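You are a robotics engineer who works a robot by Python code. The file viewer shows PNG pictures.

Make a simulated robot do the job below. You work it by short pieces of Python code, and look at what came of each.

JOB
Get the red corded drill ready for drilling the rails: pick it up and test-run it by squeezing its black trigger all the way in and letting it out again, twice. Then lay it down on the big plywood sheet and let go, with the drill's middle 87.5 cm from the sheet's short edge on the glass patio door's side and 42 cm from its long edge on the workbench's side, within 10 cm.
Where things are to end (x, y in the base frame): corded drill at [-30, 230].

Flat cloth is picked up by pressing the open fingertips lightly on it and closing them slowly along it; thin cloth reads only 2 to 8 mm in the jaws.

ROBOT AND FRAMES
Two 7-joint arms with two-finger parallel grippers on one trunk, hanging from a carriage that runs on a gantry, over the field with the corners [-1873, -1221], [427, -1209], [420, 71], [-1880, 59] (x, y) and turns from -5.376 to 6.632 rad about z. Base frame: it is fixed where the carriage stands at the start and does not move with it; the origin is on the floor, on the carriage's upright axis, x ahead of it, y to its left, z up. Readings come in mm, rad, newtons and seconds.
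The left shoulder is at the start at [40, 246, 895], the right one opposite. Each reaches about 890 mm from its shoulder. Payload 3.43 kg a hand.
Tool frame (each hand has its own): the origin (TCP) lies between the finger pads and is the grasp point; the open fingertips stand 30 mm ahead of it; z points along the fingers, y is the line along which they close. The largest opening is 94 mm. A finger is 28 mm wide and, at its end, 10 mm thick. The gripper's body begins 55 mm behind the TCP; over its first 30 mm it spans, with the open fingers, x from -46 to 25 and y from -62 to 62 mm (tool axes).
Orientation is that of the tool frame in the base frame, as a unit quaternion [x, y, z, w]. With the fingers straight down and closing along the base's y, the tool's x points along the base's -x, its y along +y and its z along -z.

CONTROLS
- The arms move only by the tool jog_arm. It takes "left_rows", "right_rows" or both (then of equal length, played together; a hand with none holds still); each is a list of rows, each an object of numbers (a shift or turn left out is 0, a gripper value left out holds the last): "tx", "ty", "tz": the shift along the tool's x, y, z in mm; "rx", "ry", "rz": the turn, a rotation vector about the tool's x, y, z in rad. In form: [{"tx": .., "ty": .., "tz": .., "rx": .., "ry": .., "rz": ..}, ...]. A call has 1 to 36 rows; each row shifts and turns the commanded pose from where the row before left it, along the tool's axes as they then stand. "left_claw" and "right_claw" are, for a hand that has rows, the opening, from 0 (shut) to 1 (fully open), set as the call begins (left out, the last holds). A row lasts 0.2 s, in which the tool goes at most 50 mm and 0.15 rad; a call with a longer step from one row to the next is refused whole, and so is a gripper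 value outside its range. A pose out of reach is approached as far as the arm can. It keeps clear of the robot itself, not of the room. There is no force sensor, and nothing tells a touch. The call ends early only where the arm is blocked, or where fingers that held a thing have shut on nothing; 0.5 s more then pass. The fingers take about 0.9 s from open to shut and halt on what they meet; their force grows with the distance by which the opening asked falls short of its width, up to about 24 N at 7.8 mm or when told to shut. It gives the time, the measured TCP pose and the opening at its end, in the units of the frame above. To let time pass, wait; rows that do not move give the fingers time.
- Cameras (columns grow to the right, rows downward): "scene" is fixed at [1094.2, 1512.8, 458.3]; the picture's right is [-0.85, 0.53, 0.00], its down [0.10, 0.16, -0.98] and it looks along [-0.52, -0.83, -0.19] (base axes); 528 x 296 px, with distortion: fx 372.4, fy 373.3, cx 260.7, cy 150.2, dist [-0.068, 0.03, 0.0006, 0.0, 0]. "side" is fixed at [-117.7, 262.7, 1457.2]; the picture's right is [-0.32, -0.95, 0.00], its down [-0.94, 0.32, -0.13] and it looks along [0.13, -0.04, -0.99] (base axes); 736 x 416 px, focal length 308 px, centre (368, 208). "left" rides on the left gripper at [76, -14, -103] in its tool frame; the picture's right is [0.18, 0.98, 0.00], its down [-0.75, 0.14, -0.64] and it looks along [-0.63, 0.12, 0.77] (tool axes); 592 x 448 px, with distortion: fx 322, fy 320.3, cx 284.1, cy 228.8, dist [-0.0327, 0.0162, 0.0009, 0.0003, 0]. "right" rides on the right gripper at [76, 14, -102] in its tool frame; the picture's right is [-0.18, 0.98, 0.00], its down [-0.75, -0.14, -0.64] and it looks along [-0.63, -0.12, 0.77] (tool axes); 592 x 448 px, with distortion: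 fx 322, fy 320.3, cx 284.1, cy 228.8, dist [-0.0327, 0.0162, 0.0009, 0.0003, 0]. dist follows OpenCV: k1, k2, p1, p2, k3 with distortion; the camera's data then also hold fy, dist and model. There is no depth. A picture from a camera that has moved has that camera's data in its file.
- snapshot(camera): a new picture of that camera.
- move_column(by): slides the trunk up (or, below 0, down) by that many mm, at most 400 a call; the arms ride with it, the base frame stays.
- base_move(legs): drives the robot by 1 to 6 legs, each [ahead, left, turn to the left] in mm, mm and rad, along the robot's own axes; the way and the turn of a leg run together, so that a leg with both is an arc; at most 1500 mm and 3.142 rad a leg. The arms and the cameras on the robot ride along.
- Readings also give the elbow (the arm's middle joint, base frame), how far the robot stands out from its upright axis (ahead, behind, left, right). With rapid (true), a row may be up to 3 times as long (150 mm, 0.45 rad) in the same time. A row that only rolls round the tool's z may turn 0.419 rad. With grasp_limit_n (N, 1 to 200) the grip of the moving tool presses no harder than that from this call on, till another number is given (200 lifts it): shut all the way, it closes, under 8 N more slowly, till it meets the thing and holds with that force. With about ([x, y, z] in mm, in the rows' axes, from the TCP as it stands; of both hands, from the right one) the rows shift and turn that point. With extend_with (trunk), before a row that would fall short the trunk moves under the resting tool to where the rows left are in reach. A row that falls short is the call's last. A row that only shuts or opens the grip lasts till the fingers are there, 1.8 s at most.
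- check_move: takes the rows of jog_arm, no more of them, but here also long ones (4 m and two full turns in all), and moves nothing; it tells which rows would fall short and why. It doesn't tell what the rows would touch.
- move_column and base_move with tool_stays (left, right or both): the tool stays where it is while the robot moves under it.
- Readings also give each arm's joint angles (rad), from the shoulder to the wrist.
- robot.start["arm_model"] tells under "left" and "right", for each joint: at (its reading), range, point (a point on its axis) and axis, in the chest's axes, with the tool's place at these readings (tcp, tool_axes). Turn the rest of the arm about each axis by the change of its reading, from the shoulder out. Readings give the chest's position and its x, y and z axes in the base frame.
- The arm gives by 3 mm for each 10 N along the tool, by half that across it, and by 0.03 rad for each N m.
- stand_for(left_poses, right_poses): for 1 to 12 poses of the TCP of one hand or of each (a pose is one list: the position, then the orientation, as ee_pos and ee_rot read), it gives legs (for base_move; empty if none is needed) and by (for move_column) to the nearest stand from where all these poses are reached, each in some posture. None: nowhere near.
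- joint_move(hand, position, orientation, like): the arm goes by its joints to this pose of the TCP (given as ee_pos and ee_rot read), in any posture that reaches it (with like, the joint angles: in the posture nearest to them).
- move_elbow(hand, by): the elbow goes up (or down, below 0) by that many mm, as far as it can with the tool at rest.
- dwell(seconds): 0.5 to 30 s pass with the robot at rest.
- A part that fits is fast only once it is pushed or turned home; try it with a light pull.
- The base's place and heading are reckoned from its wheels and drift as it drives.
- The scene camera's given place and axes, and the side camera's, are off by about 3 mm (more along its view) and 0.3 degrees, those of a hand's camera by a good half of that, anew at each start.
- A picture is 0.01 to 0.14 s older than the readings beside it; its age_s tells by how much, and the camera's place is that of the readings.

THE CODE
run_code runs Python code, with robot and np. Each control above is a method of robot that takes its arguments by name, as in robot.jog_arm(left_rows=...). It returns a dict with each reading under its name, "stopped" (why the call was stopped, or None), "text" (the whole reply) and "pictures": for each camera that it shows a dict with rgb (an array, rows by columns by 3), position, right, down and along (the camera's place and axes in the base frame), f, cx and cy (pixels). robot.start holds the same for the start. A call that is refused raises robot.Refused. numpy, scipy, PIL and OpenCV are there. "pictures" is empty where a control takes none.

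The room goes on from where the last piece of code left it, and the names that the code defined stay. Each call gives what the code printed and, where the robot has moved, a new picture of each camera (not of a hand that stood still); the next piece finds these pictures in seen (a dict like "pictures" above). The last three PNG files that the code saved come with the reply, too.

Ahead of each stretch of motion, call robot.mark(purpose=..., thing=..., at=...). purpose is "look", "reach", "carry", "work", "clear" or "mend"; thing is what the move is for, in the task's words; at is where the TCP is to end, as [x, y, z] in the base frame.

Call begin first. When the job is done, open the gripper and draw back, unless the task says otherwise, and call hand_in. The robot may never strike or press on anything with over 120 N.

Request:
begin()

```text
The code runs in /workdir/runs/start0.
time: 0.0
left_ee_pos: [372.0, 438.4, 271.7]
left_ee_rot: [0.001, 1.0, 0.001, 0.0]
left_opening: 94.2
left_joint angles: [-0.016, 0.12, 0.504, 1.346, -0.564, -1.358, 0.047]
left_elbow: [61.0, 302.5, 560.9]
right_ee_pos: [319.0, 32.5, 283.6]
right_ee_rot: [0.0, 1.0, 0.0, 0.0]
right_opening: 94.1
right_joint angles: [0.01, -0.035, -0.791, 1.391, 0.124, -1.422, 0.668]
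right_elbow: [65.3, -211.4, 555.1]
trunk travel left (down, up): [-48.0, 733.0]
robot x, y, heading: [2.9, -1.1, 0.002]
stands out: [418.0, 94.0, 500.0, 314.0]
chest position: [-0.7, -0.4, 894.4]
chest axes: [[1.0, 0.0, 0.0], [0.0, 1.0, 0.0], [0.0, 0.0, 1.0]]
at 0 s; pictures: scene, right, left, side
```

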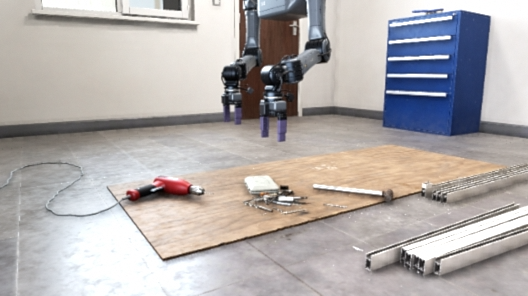

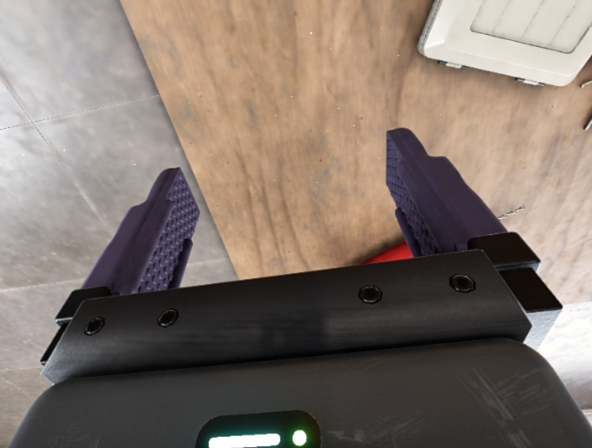

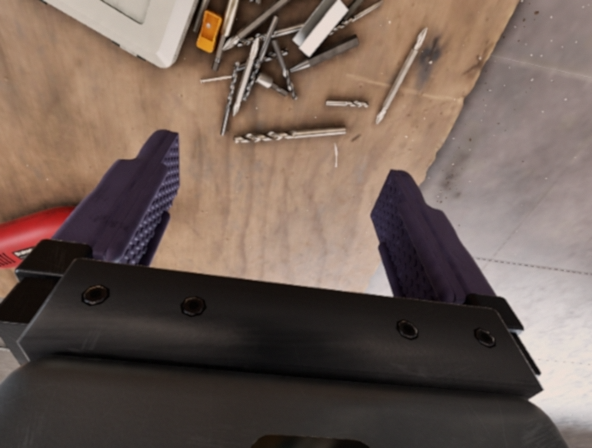

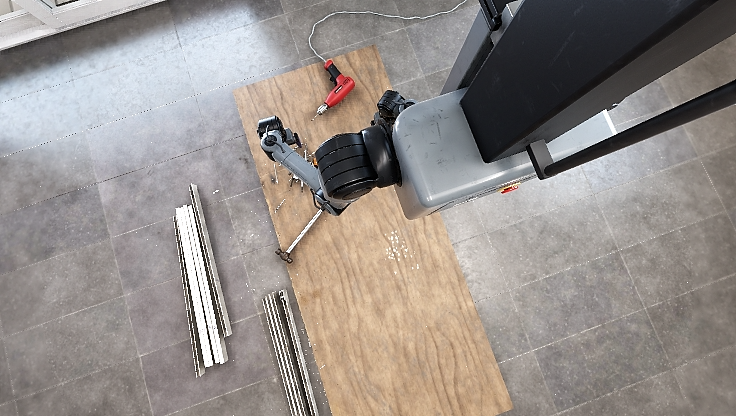

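```python
from PIL import Image
import cv2, json
print(robot.start.keys())
print(robot.start['arm_model'])
P=robot.start['pictures']
for k,v in P.items():
    print(k,{a:b for a,b in v.items() if a!='rgb'})
def crop(p,box,s,name):
    im=Image.fromarray(p['rgb']).crop(box)
    im=im.resize((im.width*s,im.height*s),Image.BICUBIC); im.save(name)
crop(P['side'],(290,40,390,140),9,'a.png')
crop(P['scene'],(100,160,230,220),8,'b.png')
```

```text
dict_keys(['stopped', 'text', 'time', 'left_ee_pos', 'left_ee_rot', 'left_opening', 'left_joint angles', 'left_elbow', 'right_ee_pos', 'right_ee_rot', 'right_opening', 'right_joint angles', 'right_elbow', 'trunk travel left (down, up)', 'robot x, y, heading', 'stands out', 'chest position', 'chest axes', 'pictures', 'arm_model'])
{'left': {'at': [-0.01641, 0.11973, 0.50492, 1.34635, -0.56444, -1.35874, 0.04782], 'range': [[-1.15192, 2.96706], [-0.40143, 2.56563], [-2.56563, 2.56563], [0.03491, 2.51327], [-1.46608, 1.46608], [-2.00713, 2.00713], [-3.00197, 3.00197]], 'point': [[40.0, 173.2, 0.0], [40.0, 246.2, 0.0], [38.3, 258.3, -100.9], [61.9, 301.7, -335.0], [296.0, 442.0, -416.1], [372.3, 438.4, -432.6], [372.2, 438.3, -487.6]], 'axis': [[0.0, -1.0, 0.0], [0.9999, 0.0, -0.0164], [0.0163, -0.1194, 0.9927], [0.482, -0.8689, -0.1124], [0.2109, -0.0095, 0.9775], [-0.0476, -0.9989, 0.0006], [0.0007, 0.0006, 1.0]], 'slides': [False, False, False, False, False, False, False], 'tcp': [372.1, 438.3, -622.6], 'tool_axes': [[-1.0, -0.0002, 0.0007], [-0.0002, 1.0, -0.0006], [-0.0007, -0.0006, -1.0]]}, 'right': {'at': [0.00977, -0.03473, -0.79029, 1.39173, 0.12322, -1.42227, 0.66829], 'range': [[-1.15192, 2.96706], [-0.40143, 2.56563], [-2.56563, 2.56563], [0.03491, 2.51327], [-1.46608, 1.46608], [-2.00713, 2.00713], [-3.00197, 3.00197]], 'point':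 [[40.0, -173.2, 0.0], [40.0, -246.2, 0.0], [41.0, -242.6, -101.6], [65.3, -212.2, -337.6], [258.1, -15.5, -410.1], [318.7, 32.4, -421.7], [318.7, 32.3, -476.7]], 'axis': [[0.0, -1.0, 0.0], [-1.0, 0.0, -0.0097], [0.0097, 0.0348, -0.9993], [0.7107, -0.7033, -0.0176], [-0.1158, -0.0922, -0.989], [0.62, -0.7846, 0.0006], [0.0003, -0.0005, -1.0]], 'slides': [False, False, False, False, False, False, False], 'tcp': [318.8, 32.3, -611.7], 'tool_axes': [[-1.0, -0.0004, -0.0003], [-0.0004, 1.0, -0.0005], [0.0003, -0.0005, -1.0]]}}
scene {'position': array([1094.2, 1512.8,  458.3]), 'right': array([-0.8475,  0.5307,  0.    ]), 'down': array([ 0.103 ,  0.1645, -0.981 ]), 'along': array([-0.5206, -0.8314, -0.1941]), 'f': 372.4, 'cx': 260.7, 'cy': 150.2, 'fy': 373.3, 'dist': array([-0.068 ,  0.03  ,  0.0006,  0.    ,  0.    ]), 'model': 'radial', 'age_s': 0.1}
right {'position': array([243.8,  47. , 386.5]), 'right': array([ 1.848e-01,  9.828e-01, -4.000e-04]), 'down': array([ 0.7532, -0.1413,  0.6425]), 'along': array([ 0.6314, -0.1191, -0.7662]), 'f': 322.0, 'cx': 284.1, 'cy': 228.8, 'fy': 320.3, 'dist': array([-0.0327,  0.0162,  0.0009,  0.0003,  0.    ]), 'model': 'radial', 'age_s': 0.107}
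left {'position': array([295.8, 425.4, 375.8]), 'right': array([-1.850e-01,  9.828e-01,  6.000e-04]), 'down': array([0.7547, 0.1417, 0.6405]), 'along': array([ 0.6294,  0.119 , -0.7679]), 'f': 322.0, 'cx': 284.1, 'cy': 228.8, 'fy': 320.3, 'dist': array([-0.0327,  0.0162,  0.0009,  0.0003,  0.    ]), 'model': 'radial', 'age_s': 0.108}
side {'position': array([-117.7,  262.7, 1457.2]), 'right': array([-0.3223, -0.9466,  0.    ]), 'down': array([-0.9383,  0.3195, -0.1326]), 'along': array([ 0.1255, -0.0427, -0.9912]), 'f': 307.9, 'cx': 368.0, 'cy': 208.0, 'age_s': 0.092}
at 0 s; pictures: a.png, b.png
```

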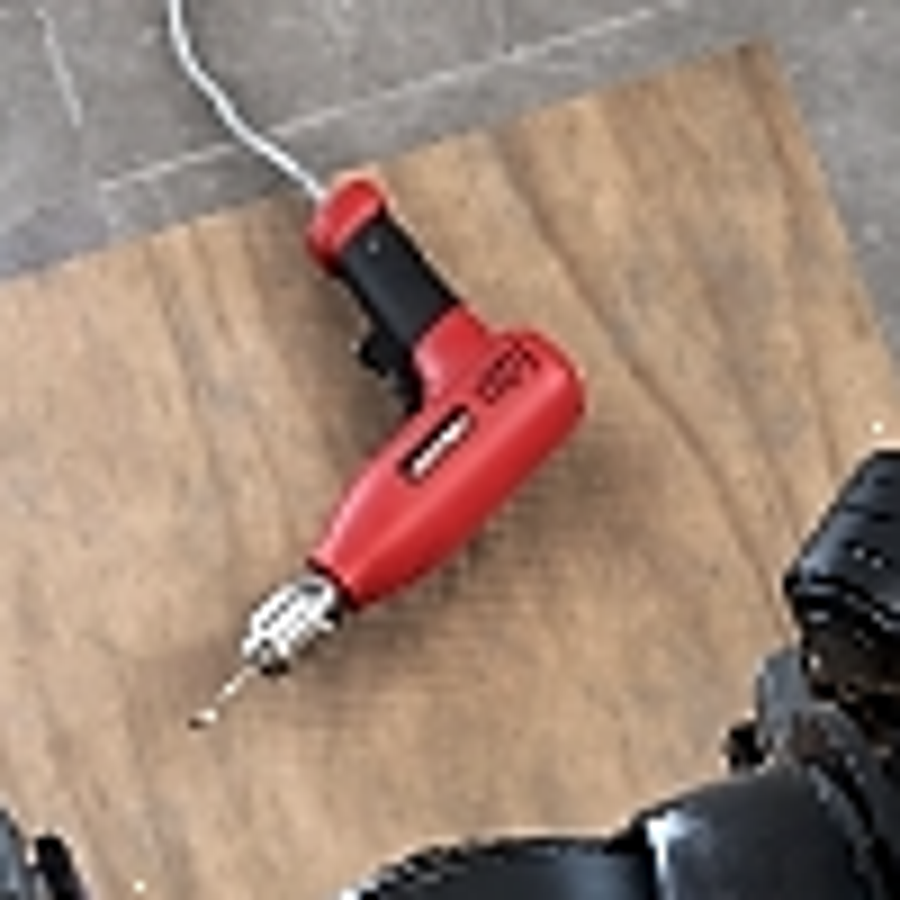

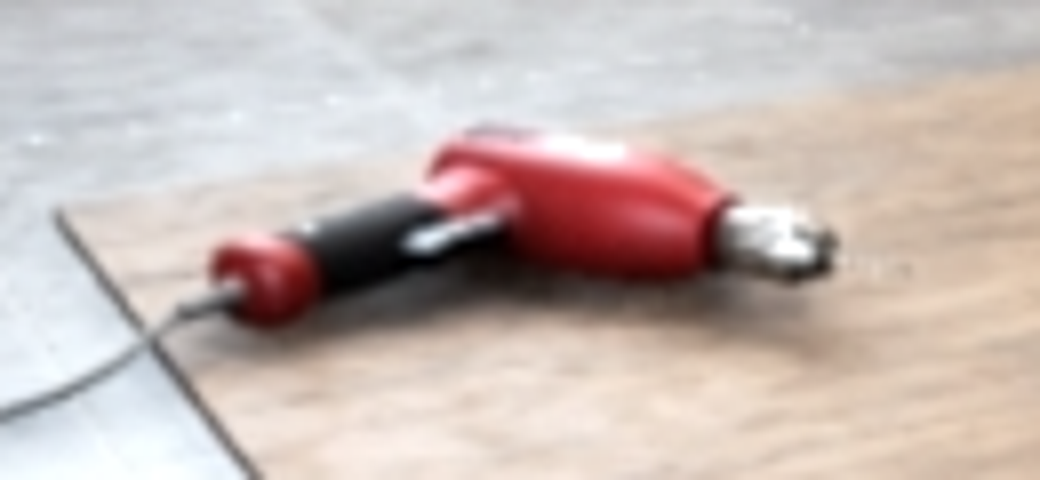

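```python
from scipy.spatial.transform import Rotation as Rot
np.set_printoptions(precision=1,suppress=True)
def ray(p,u,v):
    K=np.array([[p['f'],0,p['cx']],[0,p.get('fy',p['f']),p['cy']],[0,0,1.]])
    d=np.array(p.get('dist',np.zeros(5)),float)
    x,y=cv2.undistortPoints(np.array([[[u,v]]],float),K,d)[0,0]
    r=x*np.array(p['right'])+y*np.array(p['down'])+np.array(p['along'])
    return np.array(p['position'],float),r/np.linalg.norm(r)
def onz(p,u,v,z):
    o,r=ray(p,u,v); return o+r*(z-o[2])/r[2]
def proj(p,X):
    X=np.atleast_2d(np.array(X,float))-p['position']
    c=np.stack([X@p['right'],X@p['down'],X@p['along']],1)
    K=np.array([[p['f'],0,p['cx']],[0,p.get('fy',p['f']),p['cy']],[0,0,1.]])
    d=np.array(p.get('dist',np.zeros(5)),float)
    return cv2.projectPoints(c,np.zeros(3),np.zeros(3),K,d)[0][:,0]
def tri(*obs):
    A=np.zeros((3,3));b=np.zeros(3)
    for p,u,v in obs:
        o,r=ray(p,u,v);M=np.eye(3)-np.outer(r,r);A+=M;b+=M@o
    X=np.linalg.solve(A,b)
    return X,[round(float(np.linalg.norm(np.cross(X-ray(p,u,v)[0],ray(p,u,v)[1]))),1) for p,u,v in obs]
S=P['side'];C=P['scene']
def sa(x,y): return (290+(x+.5)/9-.5,40+(y+.5)/9-.5)
def sb(x,y): return (100+(x+.5)/8-.5,160+(y+.5)/8-.5)
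print('corner',tri((S,*sa(765,38)),(C,*sb(57,208))))
print('corner2',tri((S,234,91),(C,163,258)))
print('chuck tip',tri((S,*sa(258,660)),(C,*sb(828,252))))
print('chuck base',tri((S,*sa(325,592)),(C,*sb(722,235))))
print('cord',tri((S,*sa(325,200)),(C,*sb(240,290))))
print('bit',tri((S,*sa(195,722)),(C,*sb(910,270))))
print('trig tip',tri((S,*sa(362,352)),(C,*sb(410,243))))
for n,xy in dict(rear=(565,362),bodytop=(510,490),bodybot=(415,420),trigtip=(360,352),trigroot=(410,405),hback=(465,300),hback2=(385,208),hfront=(335,268),hend=(335,195),hf2=(378,325)).items():
    print(n,onz(S,*sa(*xy),42))
for uv in [(234,91),(374.5,44),(512,409),(333,415)]:
    print(onz(S,*uv,12))
for uv in [(107,186),(163,258),(385,144),(503,165)]:
    print(onz(C,*uv,12))
print(proj(S,[-30,230,12]),proj(C,[-30,230,12]))
crop(S,(0,0,736,416),2,'a.png')
crop(C,(0,0,528,296),3,'b.png')
```

```text
corner (array([ 852.6, -102.9,   11.2]), [2.0, 2.0])
corner2 (array([843.1, 644.5,   6.5]), [1.1, 1.1])
chuck tip (array([576. , 280.7,  44.1]), [1.5, 1.5])
chuck base (array([605.5, 233.1,  43.1]), [2.4, 2.4])
cord (array([819.2, 165.9,  36.7]), [4.3, 4.3])
bit (array([554.1, 323.2,  43.2]), [1.4, 1.4])
trig tip (array([733.8, 171. ,  42.3]), [4.7, 4.7])
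rear [687.7  69.8  42. ]
bodytop [626.9 121.4  42. ]
bodybot [682.  157.7  42. ]
trigtip [729.3 173.9  42. ]
trigroot [691.1 157.6  42. ]
hback [739.7 110.1  42. ]
hback2 [805.4 134.9  42. ]
hfront [780.5 171.8  42. ]
hend [821.6 158.6  42. ]
hf2 [741.1 159.7  42. ]
[838.2 643.4  12. ]
[ 853.2 -102.9   12. ]
[-972.9 -108.5   12. ]
[-744.7  636.9   12. ]
[852.2 -87.8  12. ]
[846.8 653.7  12. ]
[-934.3 -134.8   12. ]
[-971.4  613.6   12. ]
[[368.6 229.1]] [[318.9 174. ]]
at 0 s; pictures: a.png, b.png
```

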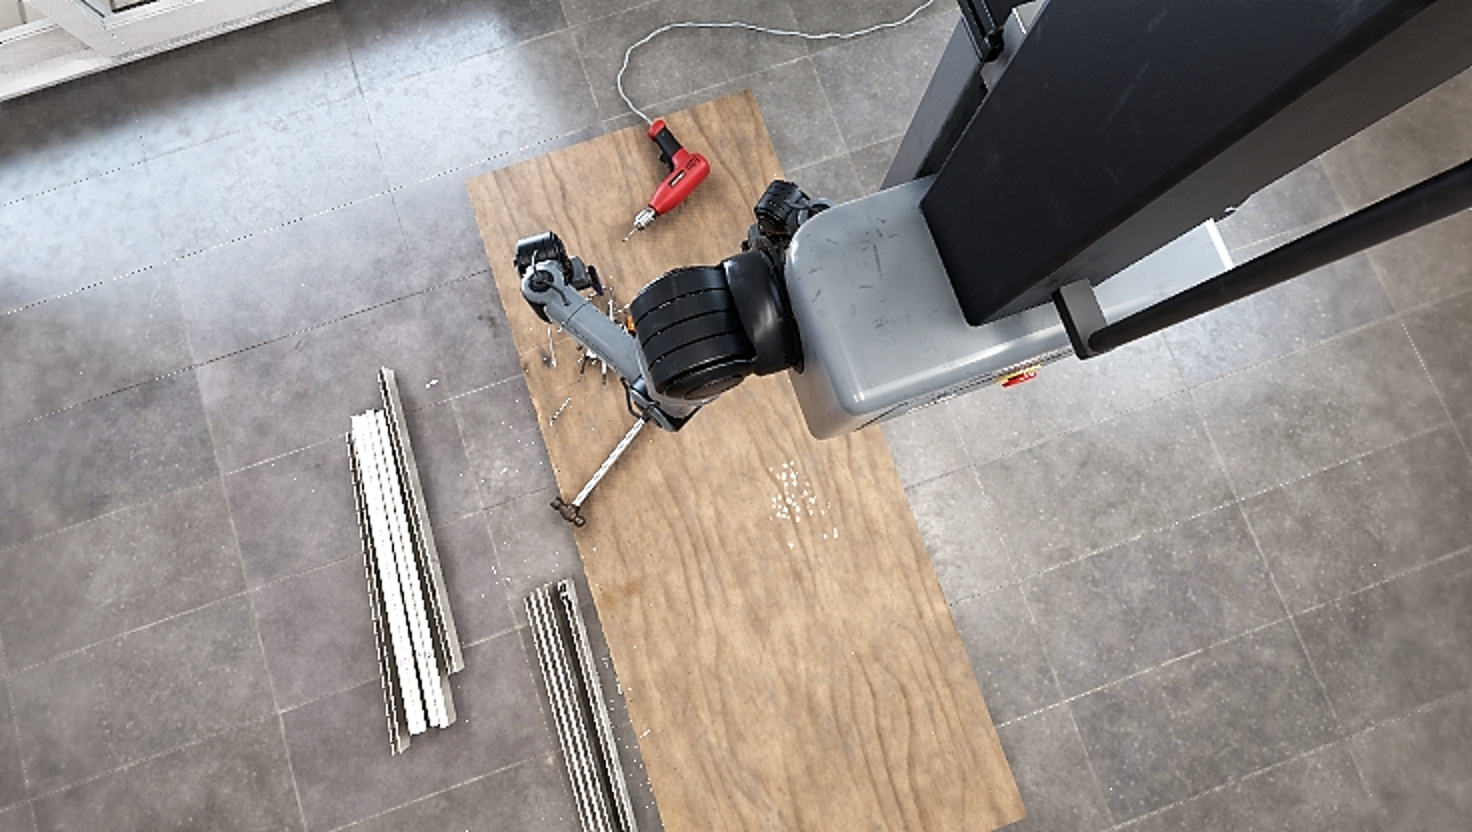

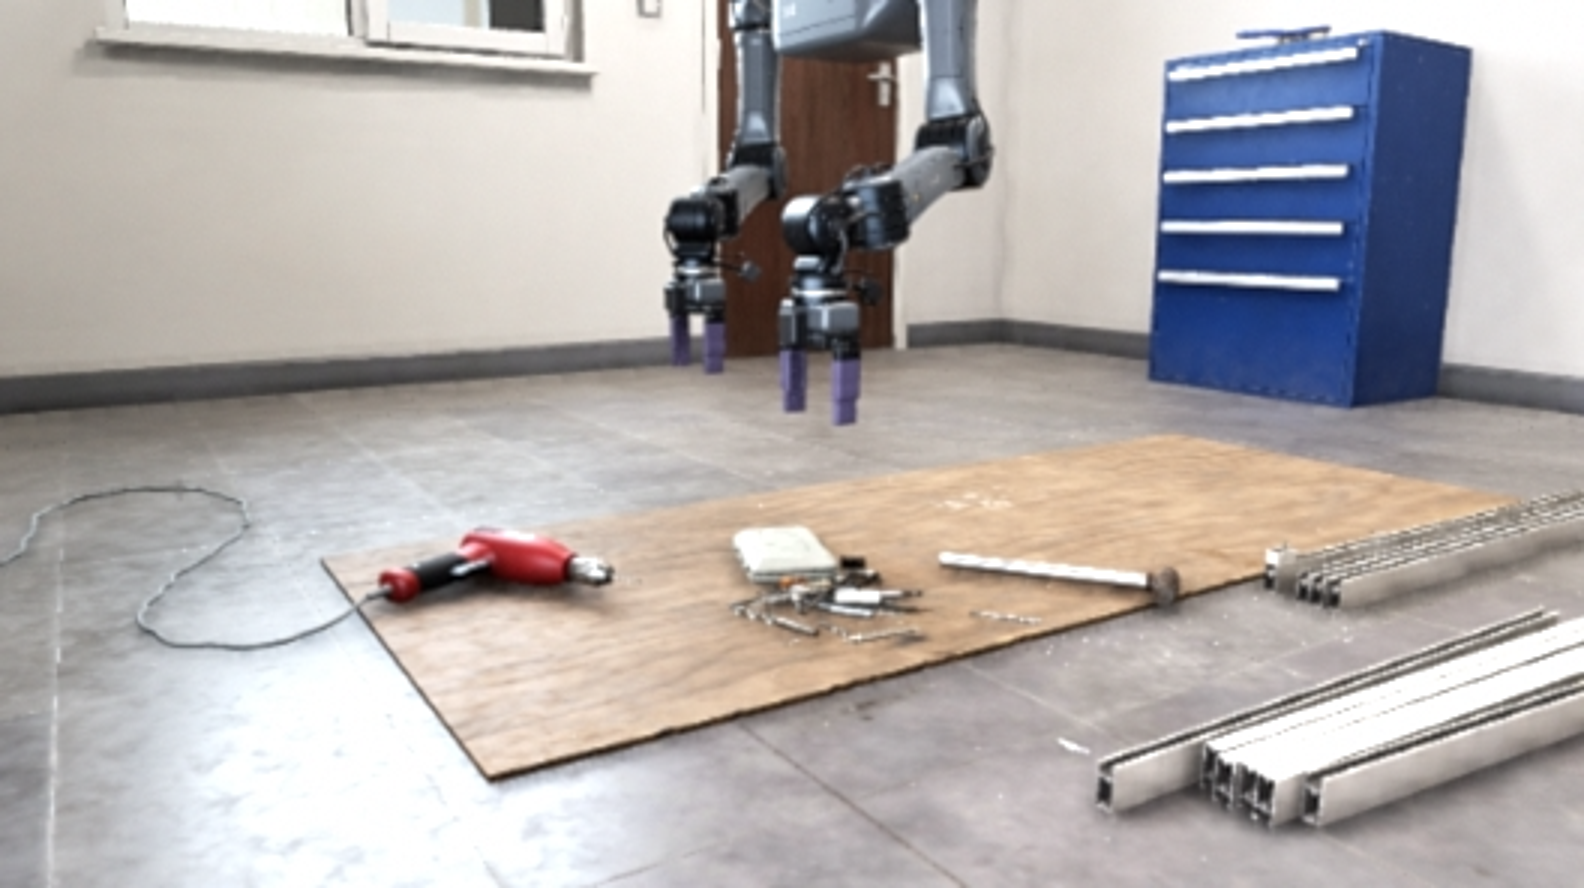

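```python
print('box',[onz(P['right'],*uv,30) for uv in [(418,50),(570,86)]],[onz(P['left'],*uv,30) for uv in [(170,68)]],[onz(C,*uv,35) for uv in [(244,178),(268,176),(279,188),(250,190)]])
print('hammer',tri((S,322,210),(C,313,186)),tri((S,285,256),(C,388,195)))
cord=np.array([onz(C,*uv,3) for uv in [(110,208),(80,215),(58,214),(46,207),(58,192),(82,176),(78,166),(55,162),(25,165),(12,172),(8,182),(0,188)]]);print(cord)
print('chips',onz(S,397,247,12))
def frame(x,z):
    z=np.array(z,float);z/=np.linalg.norm(z);x=np.array(x,float);x-=z*(x@z);x/=np.linalg.norm(x)
    return Rot.from_matrix(np.stack([x,np.cross(z,x),z],1))
def uvw(psi):
    a=np.radians(psi);return np.array([np.cos(a),np.sin(a),0]),np.array([np.sin(a),-np.cos(a),0]),np.array([0,0,1.])
def pose(r,h): return np.array(r[h+'_ee_pos'],float),Rot.from_quat(r[h+'_ee_rot'])
def torows(p,R,seq):
    rows=[]
    for q,Q in seq:
        t=R.inv().apply(q-p);w=(R.inv()*Q).as_rotvec()
        rows.append(dict(zip(['tx','ty','tz','rx','ry','rz'],map(float,[*t,*w]))));p,R=q,Q
    return rows
u,v,w=uvw(118)
G=np.array([641,158,43.]);RG=frame(u,-w)
u2,v2,_=uvw(20)
T=np.array([641,158,240.]);RT=frame(u2,-w)
th=np.radians(40);zB=-v2*np.sin(th)-w*np.cos(th)
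B=T-58*u2+68*v2-15*zB;RB=frame(v2,zB)
print(robot.stand_for(left_poses=[[*G,*RG.as_quat()],[*T,*RT.as_quat()]],right_poses=[[*(B-100*zB),*RB.as_quat()],[*B,*RB.as_quat()]]))
off=np.array([390,0,-45.])
r0=robot.start
print(robot.check_move(left_rows=torows(*pose(r0,'left'),[(G-off+[0,100,100],RG),(G-off+[0,60,0],RG),(T-off+[0,100,0],RT)]))['text'])
print(robot.check_move(right_rows=torows(*pose(r0,'right'),[(B-off-100*zB,RB),(B-off,RB)]))['text'])
```

```text
box [array([333. , 165.2,  30. ]), array([397.4, 327.3,  30. ])] [array([394.5, 328.8,  30. ])] [array([341.8, 177.3,  35. ]), array([237.5, 204.3,  35. ]), array([298.3, 375.4,  35. ]), array([406.7, 338.1,  35. ])]
hammer (array([133.6, 400.9,  21.9]), [11.7, 11.7]) (array([-23.8, 634.8,  21.4]), [0.1, 0.1])
[[ 888.   173.2    3. ]
 [ 989.4  192.7    3. ]
 [1053.9  143.5    3. ]
 [1086.9   42.5    3. ]
 [1036.4 -135.2    3. ]
 [ 919.8 -355.7    3. ]
 [ 912.9 -586.6    3. ]
 [1012.8 -758.2    3. ]
 [1158.  -764.3    3. ]
 [1213.6 -623.6    3. ]
 [1222.7 -419.8    3. ]
 [1248.3 -327.9    3. ]]
chips [-151.7  131.7   12. ]
{'stopped': None, 'text': 'legs: [[420.3, -1.8, 0.0], [0.0, 0.0, -0.524]]\nby: 0.0', 'legs': [[420.3, -1.8, 0.0], [0.0, 0.0, -0.524]], 'by': 0.0, 'pictures': {}}
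every row is in reach
every row is in reach
at 0 s; pictures: scene, side
```

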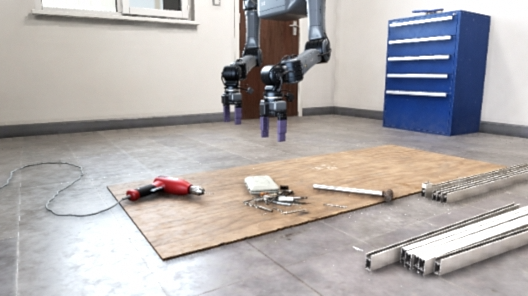

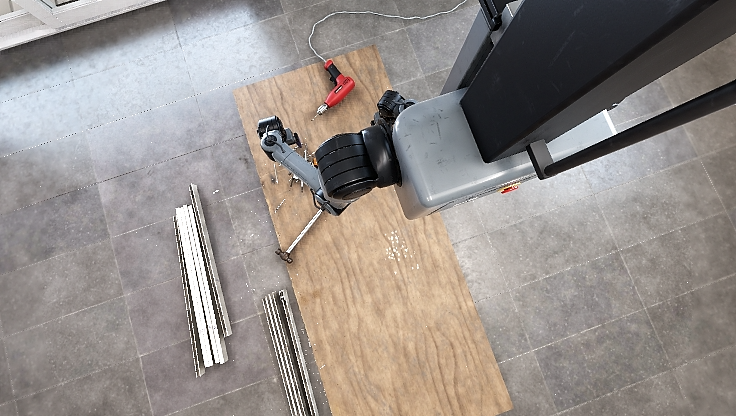

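```python
from scipy.optimize import least_squares
AM=robot.start['arm_model']
def fk(h,q):
    m=AM[h];R=Rot.identity();t=np.zeros(3);pts=[]
    for i in range(7):
        p=np.array(m['point'][i]);a=np.array(m['axis'][i]);a=a/np.linalg.norm(a)
        pts.append(R.apply(p)+t)
        Ri=Rot.from_rotvec(a*(q[i]-m['at'][i]))
        t=t+R.apply(p-Ri.apply(p));R=R*Ri
    return R.apply(m['tcp'])+t,R*Rot.from_matrix(np.array(m['tool_axes']).T),pts
def ik(h,p,Q,q0):
    lo,hi=np.array(AM[h]['range']).T
    def f(q):
        a,A,_=fk(h,q);return np.r_[a-p,300*(A.inv()*Q).as_rotvec(),1.0*(q-q0)]
    s=least_squares(f,q0,bounds=(lo,hi));return s.x,np.linalg.norm(s.fun[:6])
np.set_printoptions(precision=2,suppress=True)
for ch in [(400,0,894),(400,-40,894),(410,-60,894),(400,-30,850),(370,-30,850)]:
    ch=np.array(ch,float);print(ch)
    q=np.array(AM['left']['at'])
    for p,Q in [(G+[0,0,120],RG),(G-[0,0,2],RG),(T,RT)]:
        q,e=ik('left',p-ch,Q,q);print(' L',q,round(e,1))
    q=np.array(AM['right']['at'])
    for p,Q in [(B-100*zB,RB),(B,RB)]:
        q,e=ik('right',p-ch,Q,q);print(' R',q,round(e,1))
```

```text
[400.   0. 894.]
 L [-0.21  0.26 -0.56  1.35 -0.2  -1.02 -0.31] 0.0
 L [ 0.13 -0.   -0.61  0.4  -0.09 -0.5  -0.43] 0.0
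 L [ 0.14  0.6  -1.05  1.62 -0.82 -0.99 -0.95] 0.0
 R [ 0.19  0.47 -0.94  1.64 -1.05 -0.41  0.07] 0.0
 R [ 0.19  0.27 -1.07  1.31 -0.84 -0.38 -0.14] 0.0
[400. -40. 894.]
 L [-0.26  0.29 -0.44  1.37 -0.26 -1.   -0.35] 0.0
 L [ 0.09  0.07 -0.53  0.48 -0.12 -0.52 -0.5 ] 0.0
 L [ 0.07  0.67 -0.95  1.65 -0.8  -0.96 -1.05] 0.0
 R [ 0.2   0.37 -0.96  1.58 -1.04 -0.47  0.07] 0.0
 R [ 0.21  0.17 -1.08  1.23 -0.81 -0.41 -0.14] 0.0
[410. -60. 894.]
 L [-0.3   0.3  -0.39  1.4  -0.28 -0.98 -0.38] 0.0
 L [ 0.04  0.11 -0.49  0.54 -0.13 -0.53 -0.52] 0.0
 L [ 0.01  0.71 -0.9   1.68 -0.77 -0.94 -1.1 ] 0.0
 R [ 0.19  0.33 -0.98  1.58 -1.02 -0.5   0.07] 0.0
 R [ 0.2   0.14 -1.1   1.21 -0.78 -0.43 -0.15] 0.0
[400. -30. 850.]
 L [-0.3   0.33 -0.44  1.56 -0.35 -1.12 -0.24] 0.0
 L [-0.07  0.2  -0.58  0.93 -0.17 -0.75 -0.37] 0.0
 L [ 0.05  0.67 -0.85  1.78 -1.04 -1.03 -0.87] 0.0
 R [ 0.23  0.43 -0.95  1.75 -1.12 -0.47  0.23] 0.0
 R [ 0.22  0.26 -1.08  1.44 -0.89 -0.47  0.  ] 0.0
[370. -30. 850.]
 L [-0.23  0.29 -0.41  1.5  -0.4  -1.14 -0.25] 0.0
 L [ 0.    0.17 -0.56  0.84 -0.2  -0.75 -0.38] 0.0
 L [ 0.11  0.63 -0.84  1.71 -1.1  -1.01 -0.85] 0.0
 R [ 0.28  0.39 -0.92  1.67 -1.17 -0.45  0.22] 0.0
 R [ 0.26  0.22 -1.05  1.36 -0.93 -0.44 -0.01] 0.0
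at 0 s; pictures: none, as the robot has not moved
```

```python
robot.mark(purpose='reach',thing='red corded drill',at=[641,158,43])
r=robot.base_move(legs=[[403,-55,0]])
print(r['text'])
```

```text
time: 2.9
left_ee_pos: [770.3, 381.0, 272.8]
left_ee_rot: [0.002, 1.0, 0.001, 0.0]
left_opening: 94.2
left_joint angles: [-0.016, 0.12, 0.504, 1.346, -0.564, -1.358, 0.047]
left_elbow: [458.3, 245.6, 561.0]
right_ee_pos: [717.2, -24.8, 284.1]
right_ee_rot: [0.001, 1.0, 0.0, 0.001]
right_opening: 94.1
right_joint angles: [0.01, -0.035, -0.791, 1.391, 0.124, -1.422, 0.668]
right_elbow: [460.7, -268.0, 556.9]
trunk travel left (down, up): [-48.0, 733.0]
robot x, y, heading: [395.4, -60.4, 0.0]
stands out: [420.0, 94.0, 500.0, 315.0]
chest position: [396.7, -57.0, 894.8]
chest axes: [[1.0, -0.0017, 0.001], [0.0017, 1.0, -0.0001], [-0.001, 0.0001, 1.0]]
at 3 s; pictures: scene, right, left, side
```

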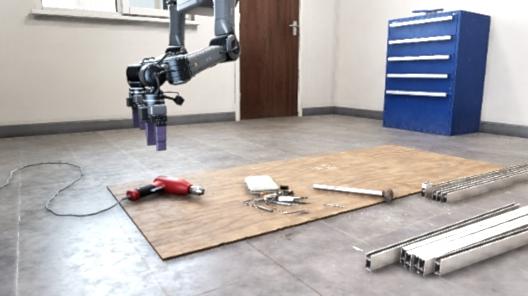

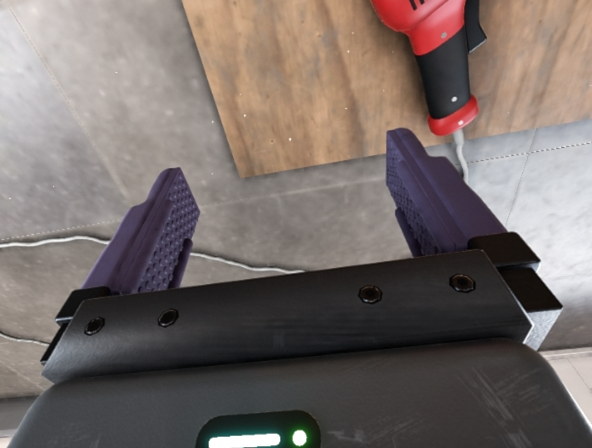

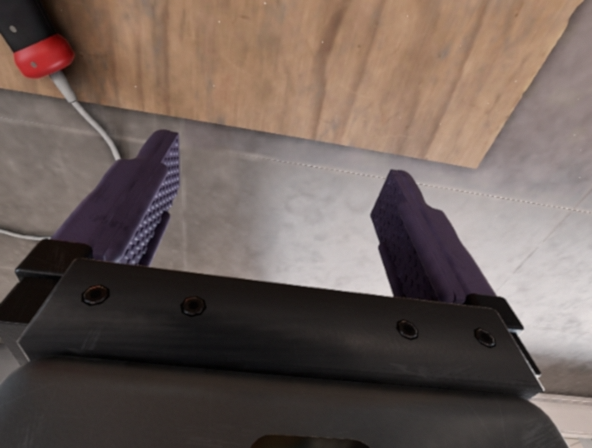

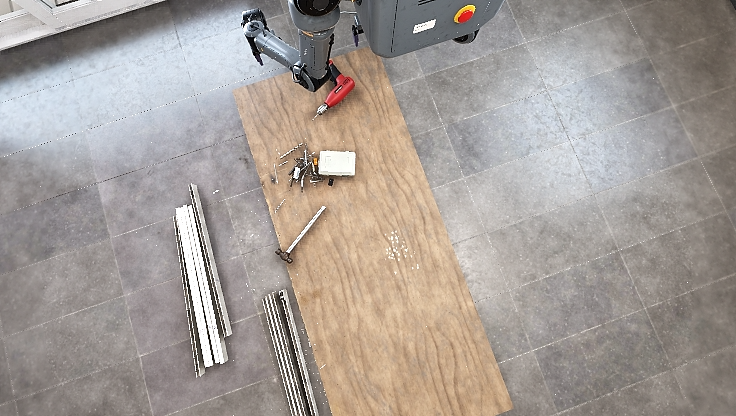

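```python
P1=dict(seen);r1=r
np.set_printoptions(precision=1,suppress=True)
print('screw1',tri((P1['right'],454.5,98.5),(P1['left'],13,28)))
print('screw2',tri((P1['right'],461,122.5),(P1['left'],34,65)))
print('corner',onz(P1['right'],241,178,10),onz(P1['left'],478,167,10))
def ortho(p,O,a,b,ra,rb,s=4,grid=20):
    A,Bq=np.meshgrid(np.arange(ra[0],ra[1],1/s),np.arange(rb[0],rb[1],1/s))
    X=O+A[...,None]*a+Bq[...,None]*b
    uv=proj(p,X.reshape(-1,3)).reshape(*A.shape,2).astype(np.float32)
    im=cv2.remap(np.ascontiguousarray(p['rgb']),uv[...,0],uv[...,1],cv2.INTER_CUBIC)
    im=(255*(im/255.)**0.7).astype(np.uint8);ov=im.copy()
    for x in range(int(np.ceil(ra[0]/grid))*grid,ra[1],grid):
        c=int((x-ra[0])*s);cv2.line(ov,(c,0),(c,im.shape[0]),(0,255,255),1);cv2.putText(im,str(x),(c+2,12),0,.4,(255,255,0),1);cv2.putText(ov,str(x),(c+2,12),0,.4,(255,255,0),1)
    for y in range(int(np.ceil(rb[0]/grid))*grid,rb[1],grid):
        c=int((y-rb[0])*s);cv2.line(ov,(0,c),(im.shape[1],c),(0,255,255),1);cv2.putText(im,str(y),(2,c-2),0,.4,(255,255,0),1);cv2.putText(ov,str(y),(2,c-2),0,.4,(255,255,0),1)
    return cv2.addWeighted(im,.7,ov,.3,0)
O=np.array([688,70,42.])
Image.fromarray(ortho(P1['right'],O,u,v,(-40,200),(-60,190))).save('a.png')
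Image.fromarray(ortho(S,O,u,v,(-40,300),(-60,190))).save('b.png')
crop(P1['right'],(360,0,520,160),6,'c.png')
```

```text
screw1 (array([777.9, 140.9,  49.6]), [0.8, 0.8])
screw2 (array([805.5, 150.9,  51.1]), [1.3, 1.3])
corner [ 850.9 -109.9   10. ] [847.2 649.2  10. ]
at 3 s; pictures: a.png, b.png, c.png
```

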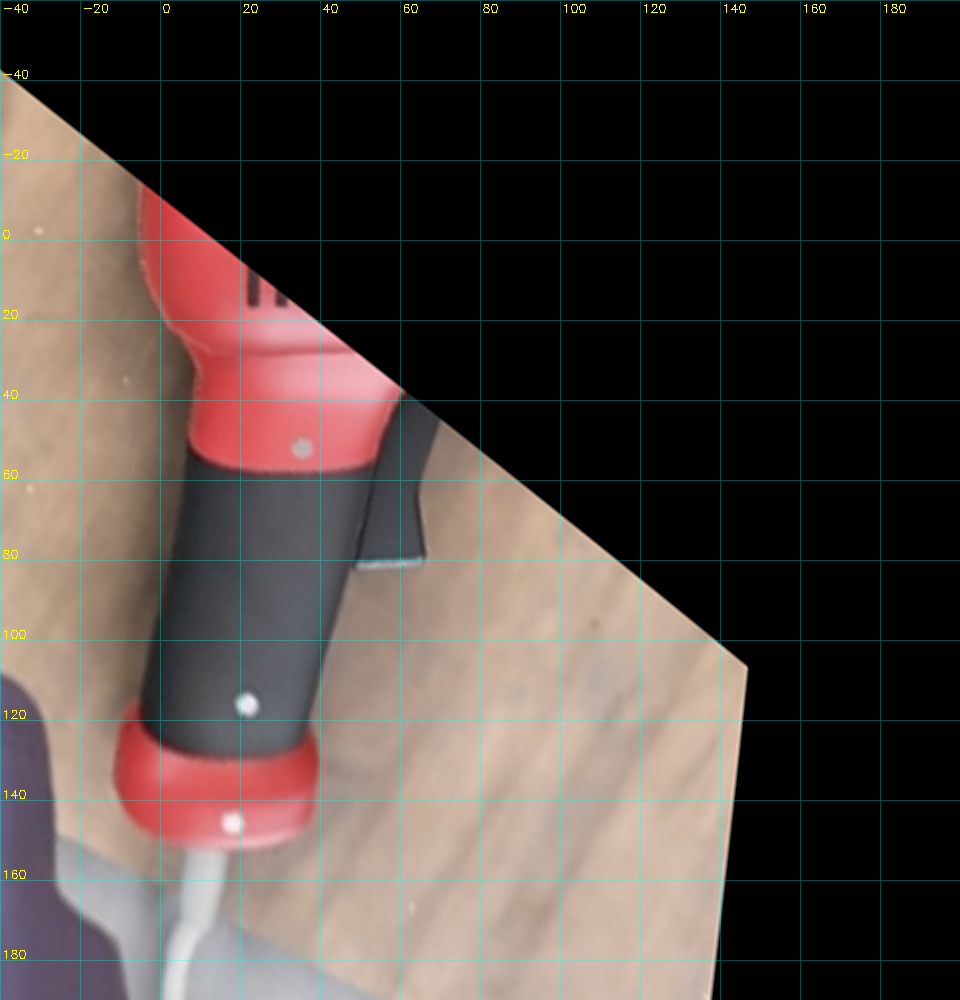

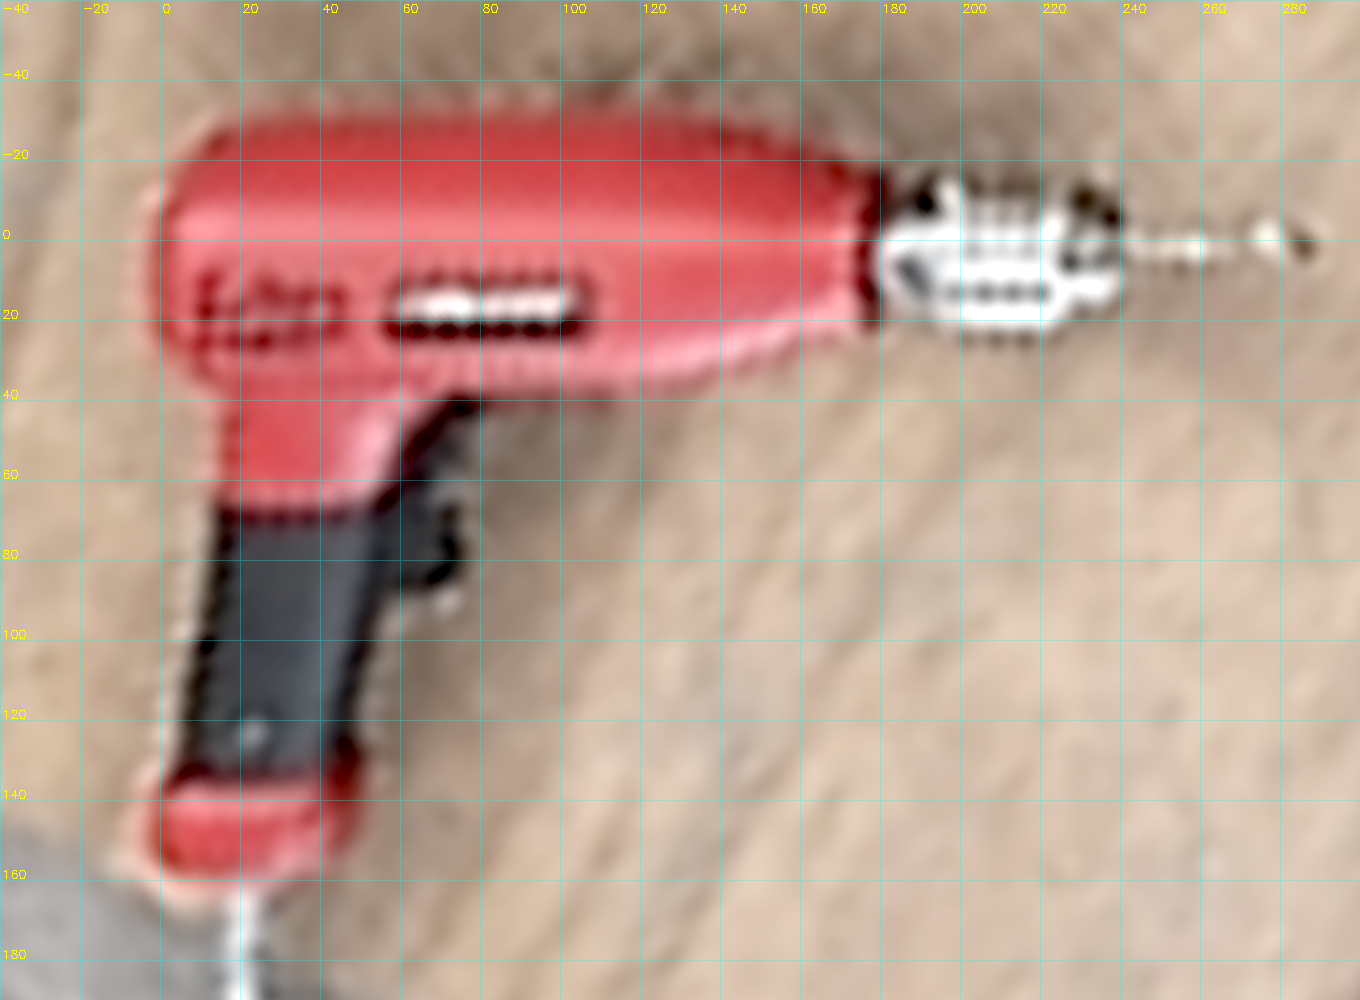

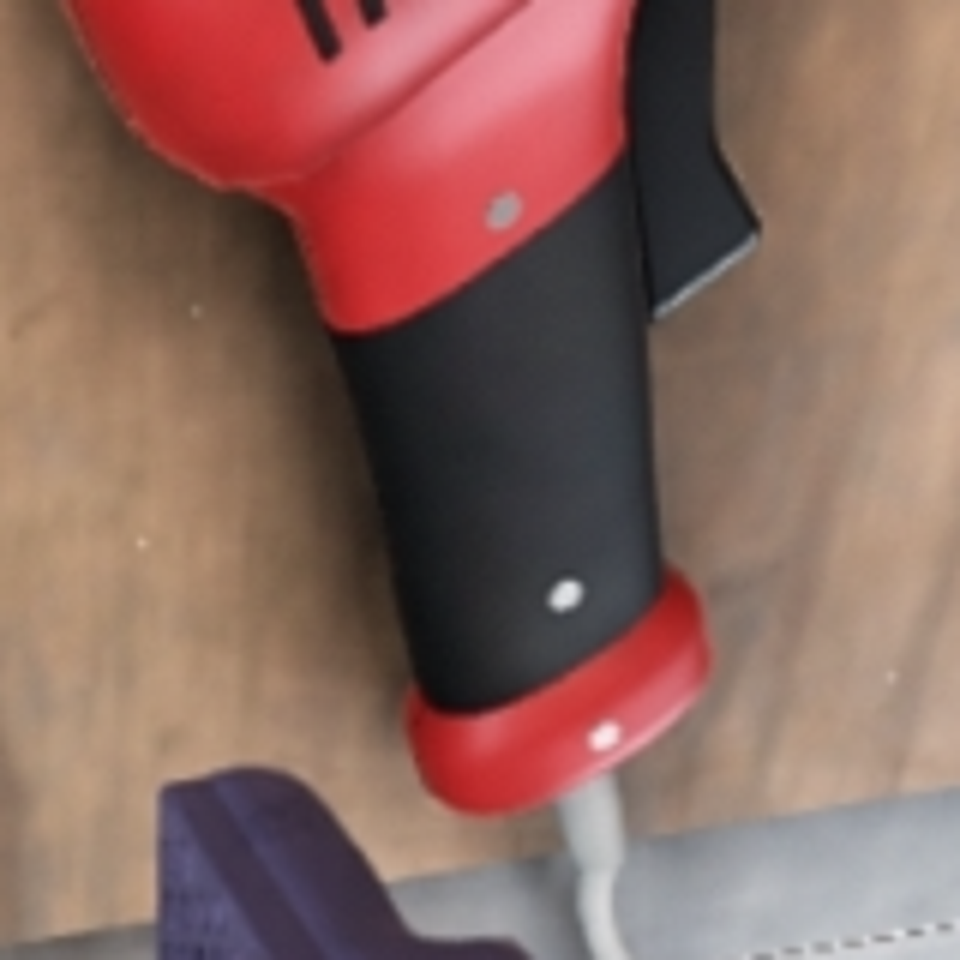

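```python
def bez(pts,t):
    pts=[np.array(p,float) for p in pts]
    while len(pts)>1: pts=[a*(1-t)+b*t for a,b in zip(pts,pts[1:])]
    return pts[0]
def sm(t): t=min(max(t,0),1);return t*t*(3-2*t)
def path(p,R,ctrl,Q,n,rw=(0,1)):
    rv=(R.inv()*Q).as_rotvec();seq=[]
    for i in range(1,n+1):
        t=i/n
        seq.append((bez([p,*ctrl],sm(t)),R*Rot.from_rotvec(rv*sm((t-rw[0])/(rw[1]-rw[0])))))
    return seq
def mx(rows): return max(np.linalg.norm([a['tx'],a['ty'],a['tz']]) for a in rows),max(np.linalg.norm([a['rx'],a['ry'],a['rz']]) for a in rows)
G=O+93*u-3*v
T=np.array([G[0],G[1],210.])
B=T-58*u2+68*v2-15*zB
pl,Rl=pose(r,'left');pr,Rr=pose(r,'right')
Lp=G+[0,0,115]
L=torows(pl,Rl,path(pl,Rl,[Lp+[0,0,90],Lp],RG,21))
Rw=torows(pr,Rr,path(pr,Rr,[B-110*zB],RB,21))
print(G,B-110*zB,mx(L),mx(Rw))
c=robot.check_move(left_rows=L,right_rows=Rw);print(c['text'])
if 'every row' in c['text'] and mx(Rw)[1]<.15:
    robot.mark(purpose='reach',thing='red corded drill',at=G.tolist())
    r=robot.jog_arm(left_rows=L,right_rows=Rw);print(r['text'])
```

```text
[641.7 150.7  42. ] [637.9  -8.5 305.8] (np.float64(25.30911146226081), np.float64(0.07694935132930708)) (np.float64(5.979250517767589), np.float64(0.14306970510507372))
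every row is in reach
time: 7.5
left_ee_pos: [639.5, 151.5, 157.6]
left_ee_rot: [0.513, 0.858, 0.001, 0.0]
left_opening: 94.2
left_joint angles: [-0.209, 0.339, -0.503, 1.337, -0.326, -0.963, -0.236]
left_elbow: [398.7, 288.1, 569.5]
right_ee_pos: [634.7, -7.8, 303.8]
right_ee_rot: [0.771, -0.539, -0.279, -0.195]
right_opening: 94.1
right_joint angles: [-0.003, 0.148, -0.576, 1.433, -1.182, -0.689, -0.243]
right_elbow: [458.9, -338.6, 557.0]
left joints allow a turn about the tool's z of: [4.538, -1.92]
right joints allow a turn about the tool's z of: [1.92, -3.84]
trunk travel left (down, up): [-48.0, 733.0]
robot x, y, heading: [395.6, -60.4, 0.0]
stands out: [345.0, 94.0, 423.0, 355.0]
chest position: [394.9, -56.4, 895.4]
chest axes: [[1.0, -0.0016, 0.0], [0.0016, 1.0, 0.0], [0.0, 0.0, 1.0]]
at 8 s; pictures: scene, right, left, side
```

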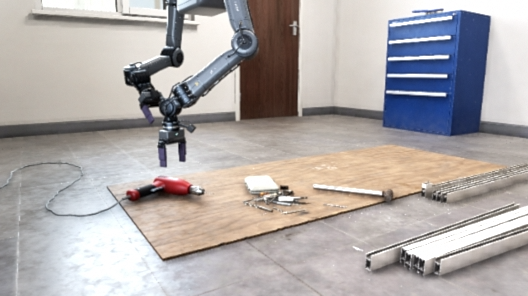

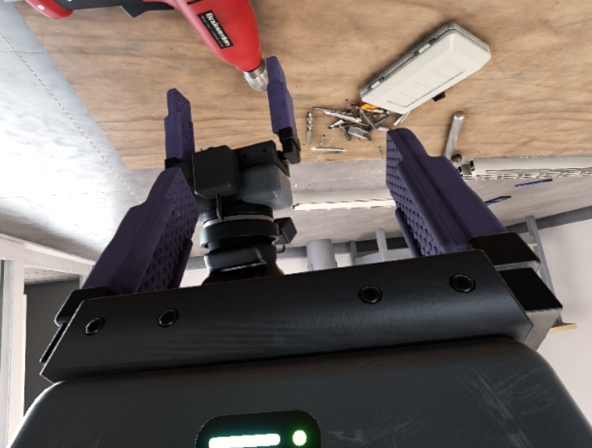

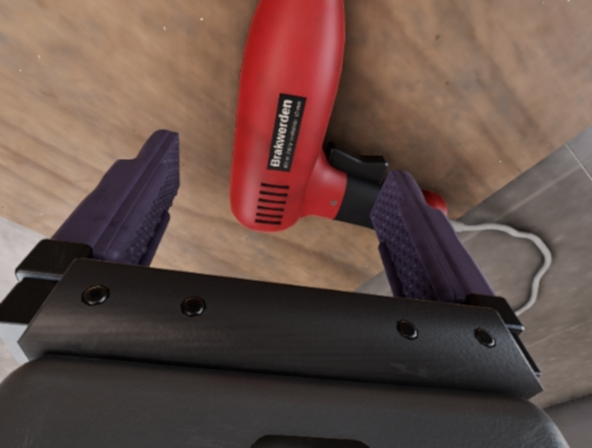

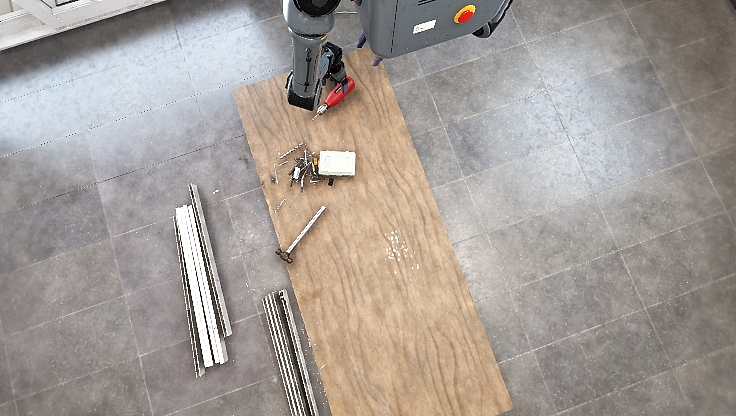

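```python
P2=dict(seen);r2=r
Image.fromarray(ortho(P2['left'],O,u,v,(-40,200),(-60,190))).save('a.png')
crop(P2['left'],(220,80,420,240),6,'b.png')
crop(P2['right'],(20,0,280,100),5,'c.png')
print(tri((P2['left'],333,202.5),(P1['right'],443.5,34.5)))
print(tri((P2['left'],384,156),(P1['right'],486,38)))
```

```text
(array([714.9, 122. ,  51.7]), [0.1, 0.1])
(array([728.8, 170.7,  30.4]), [1.4, 1.4])
at 8 s; pictures: a.png, b.png, c.png
```

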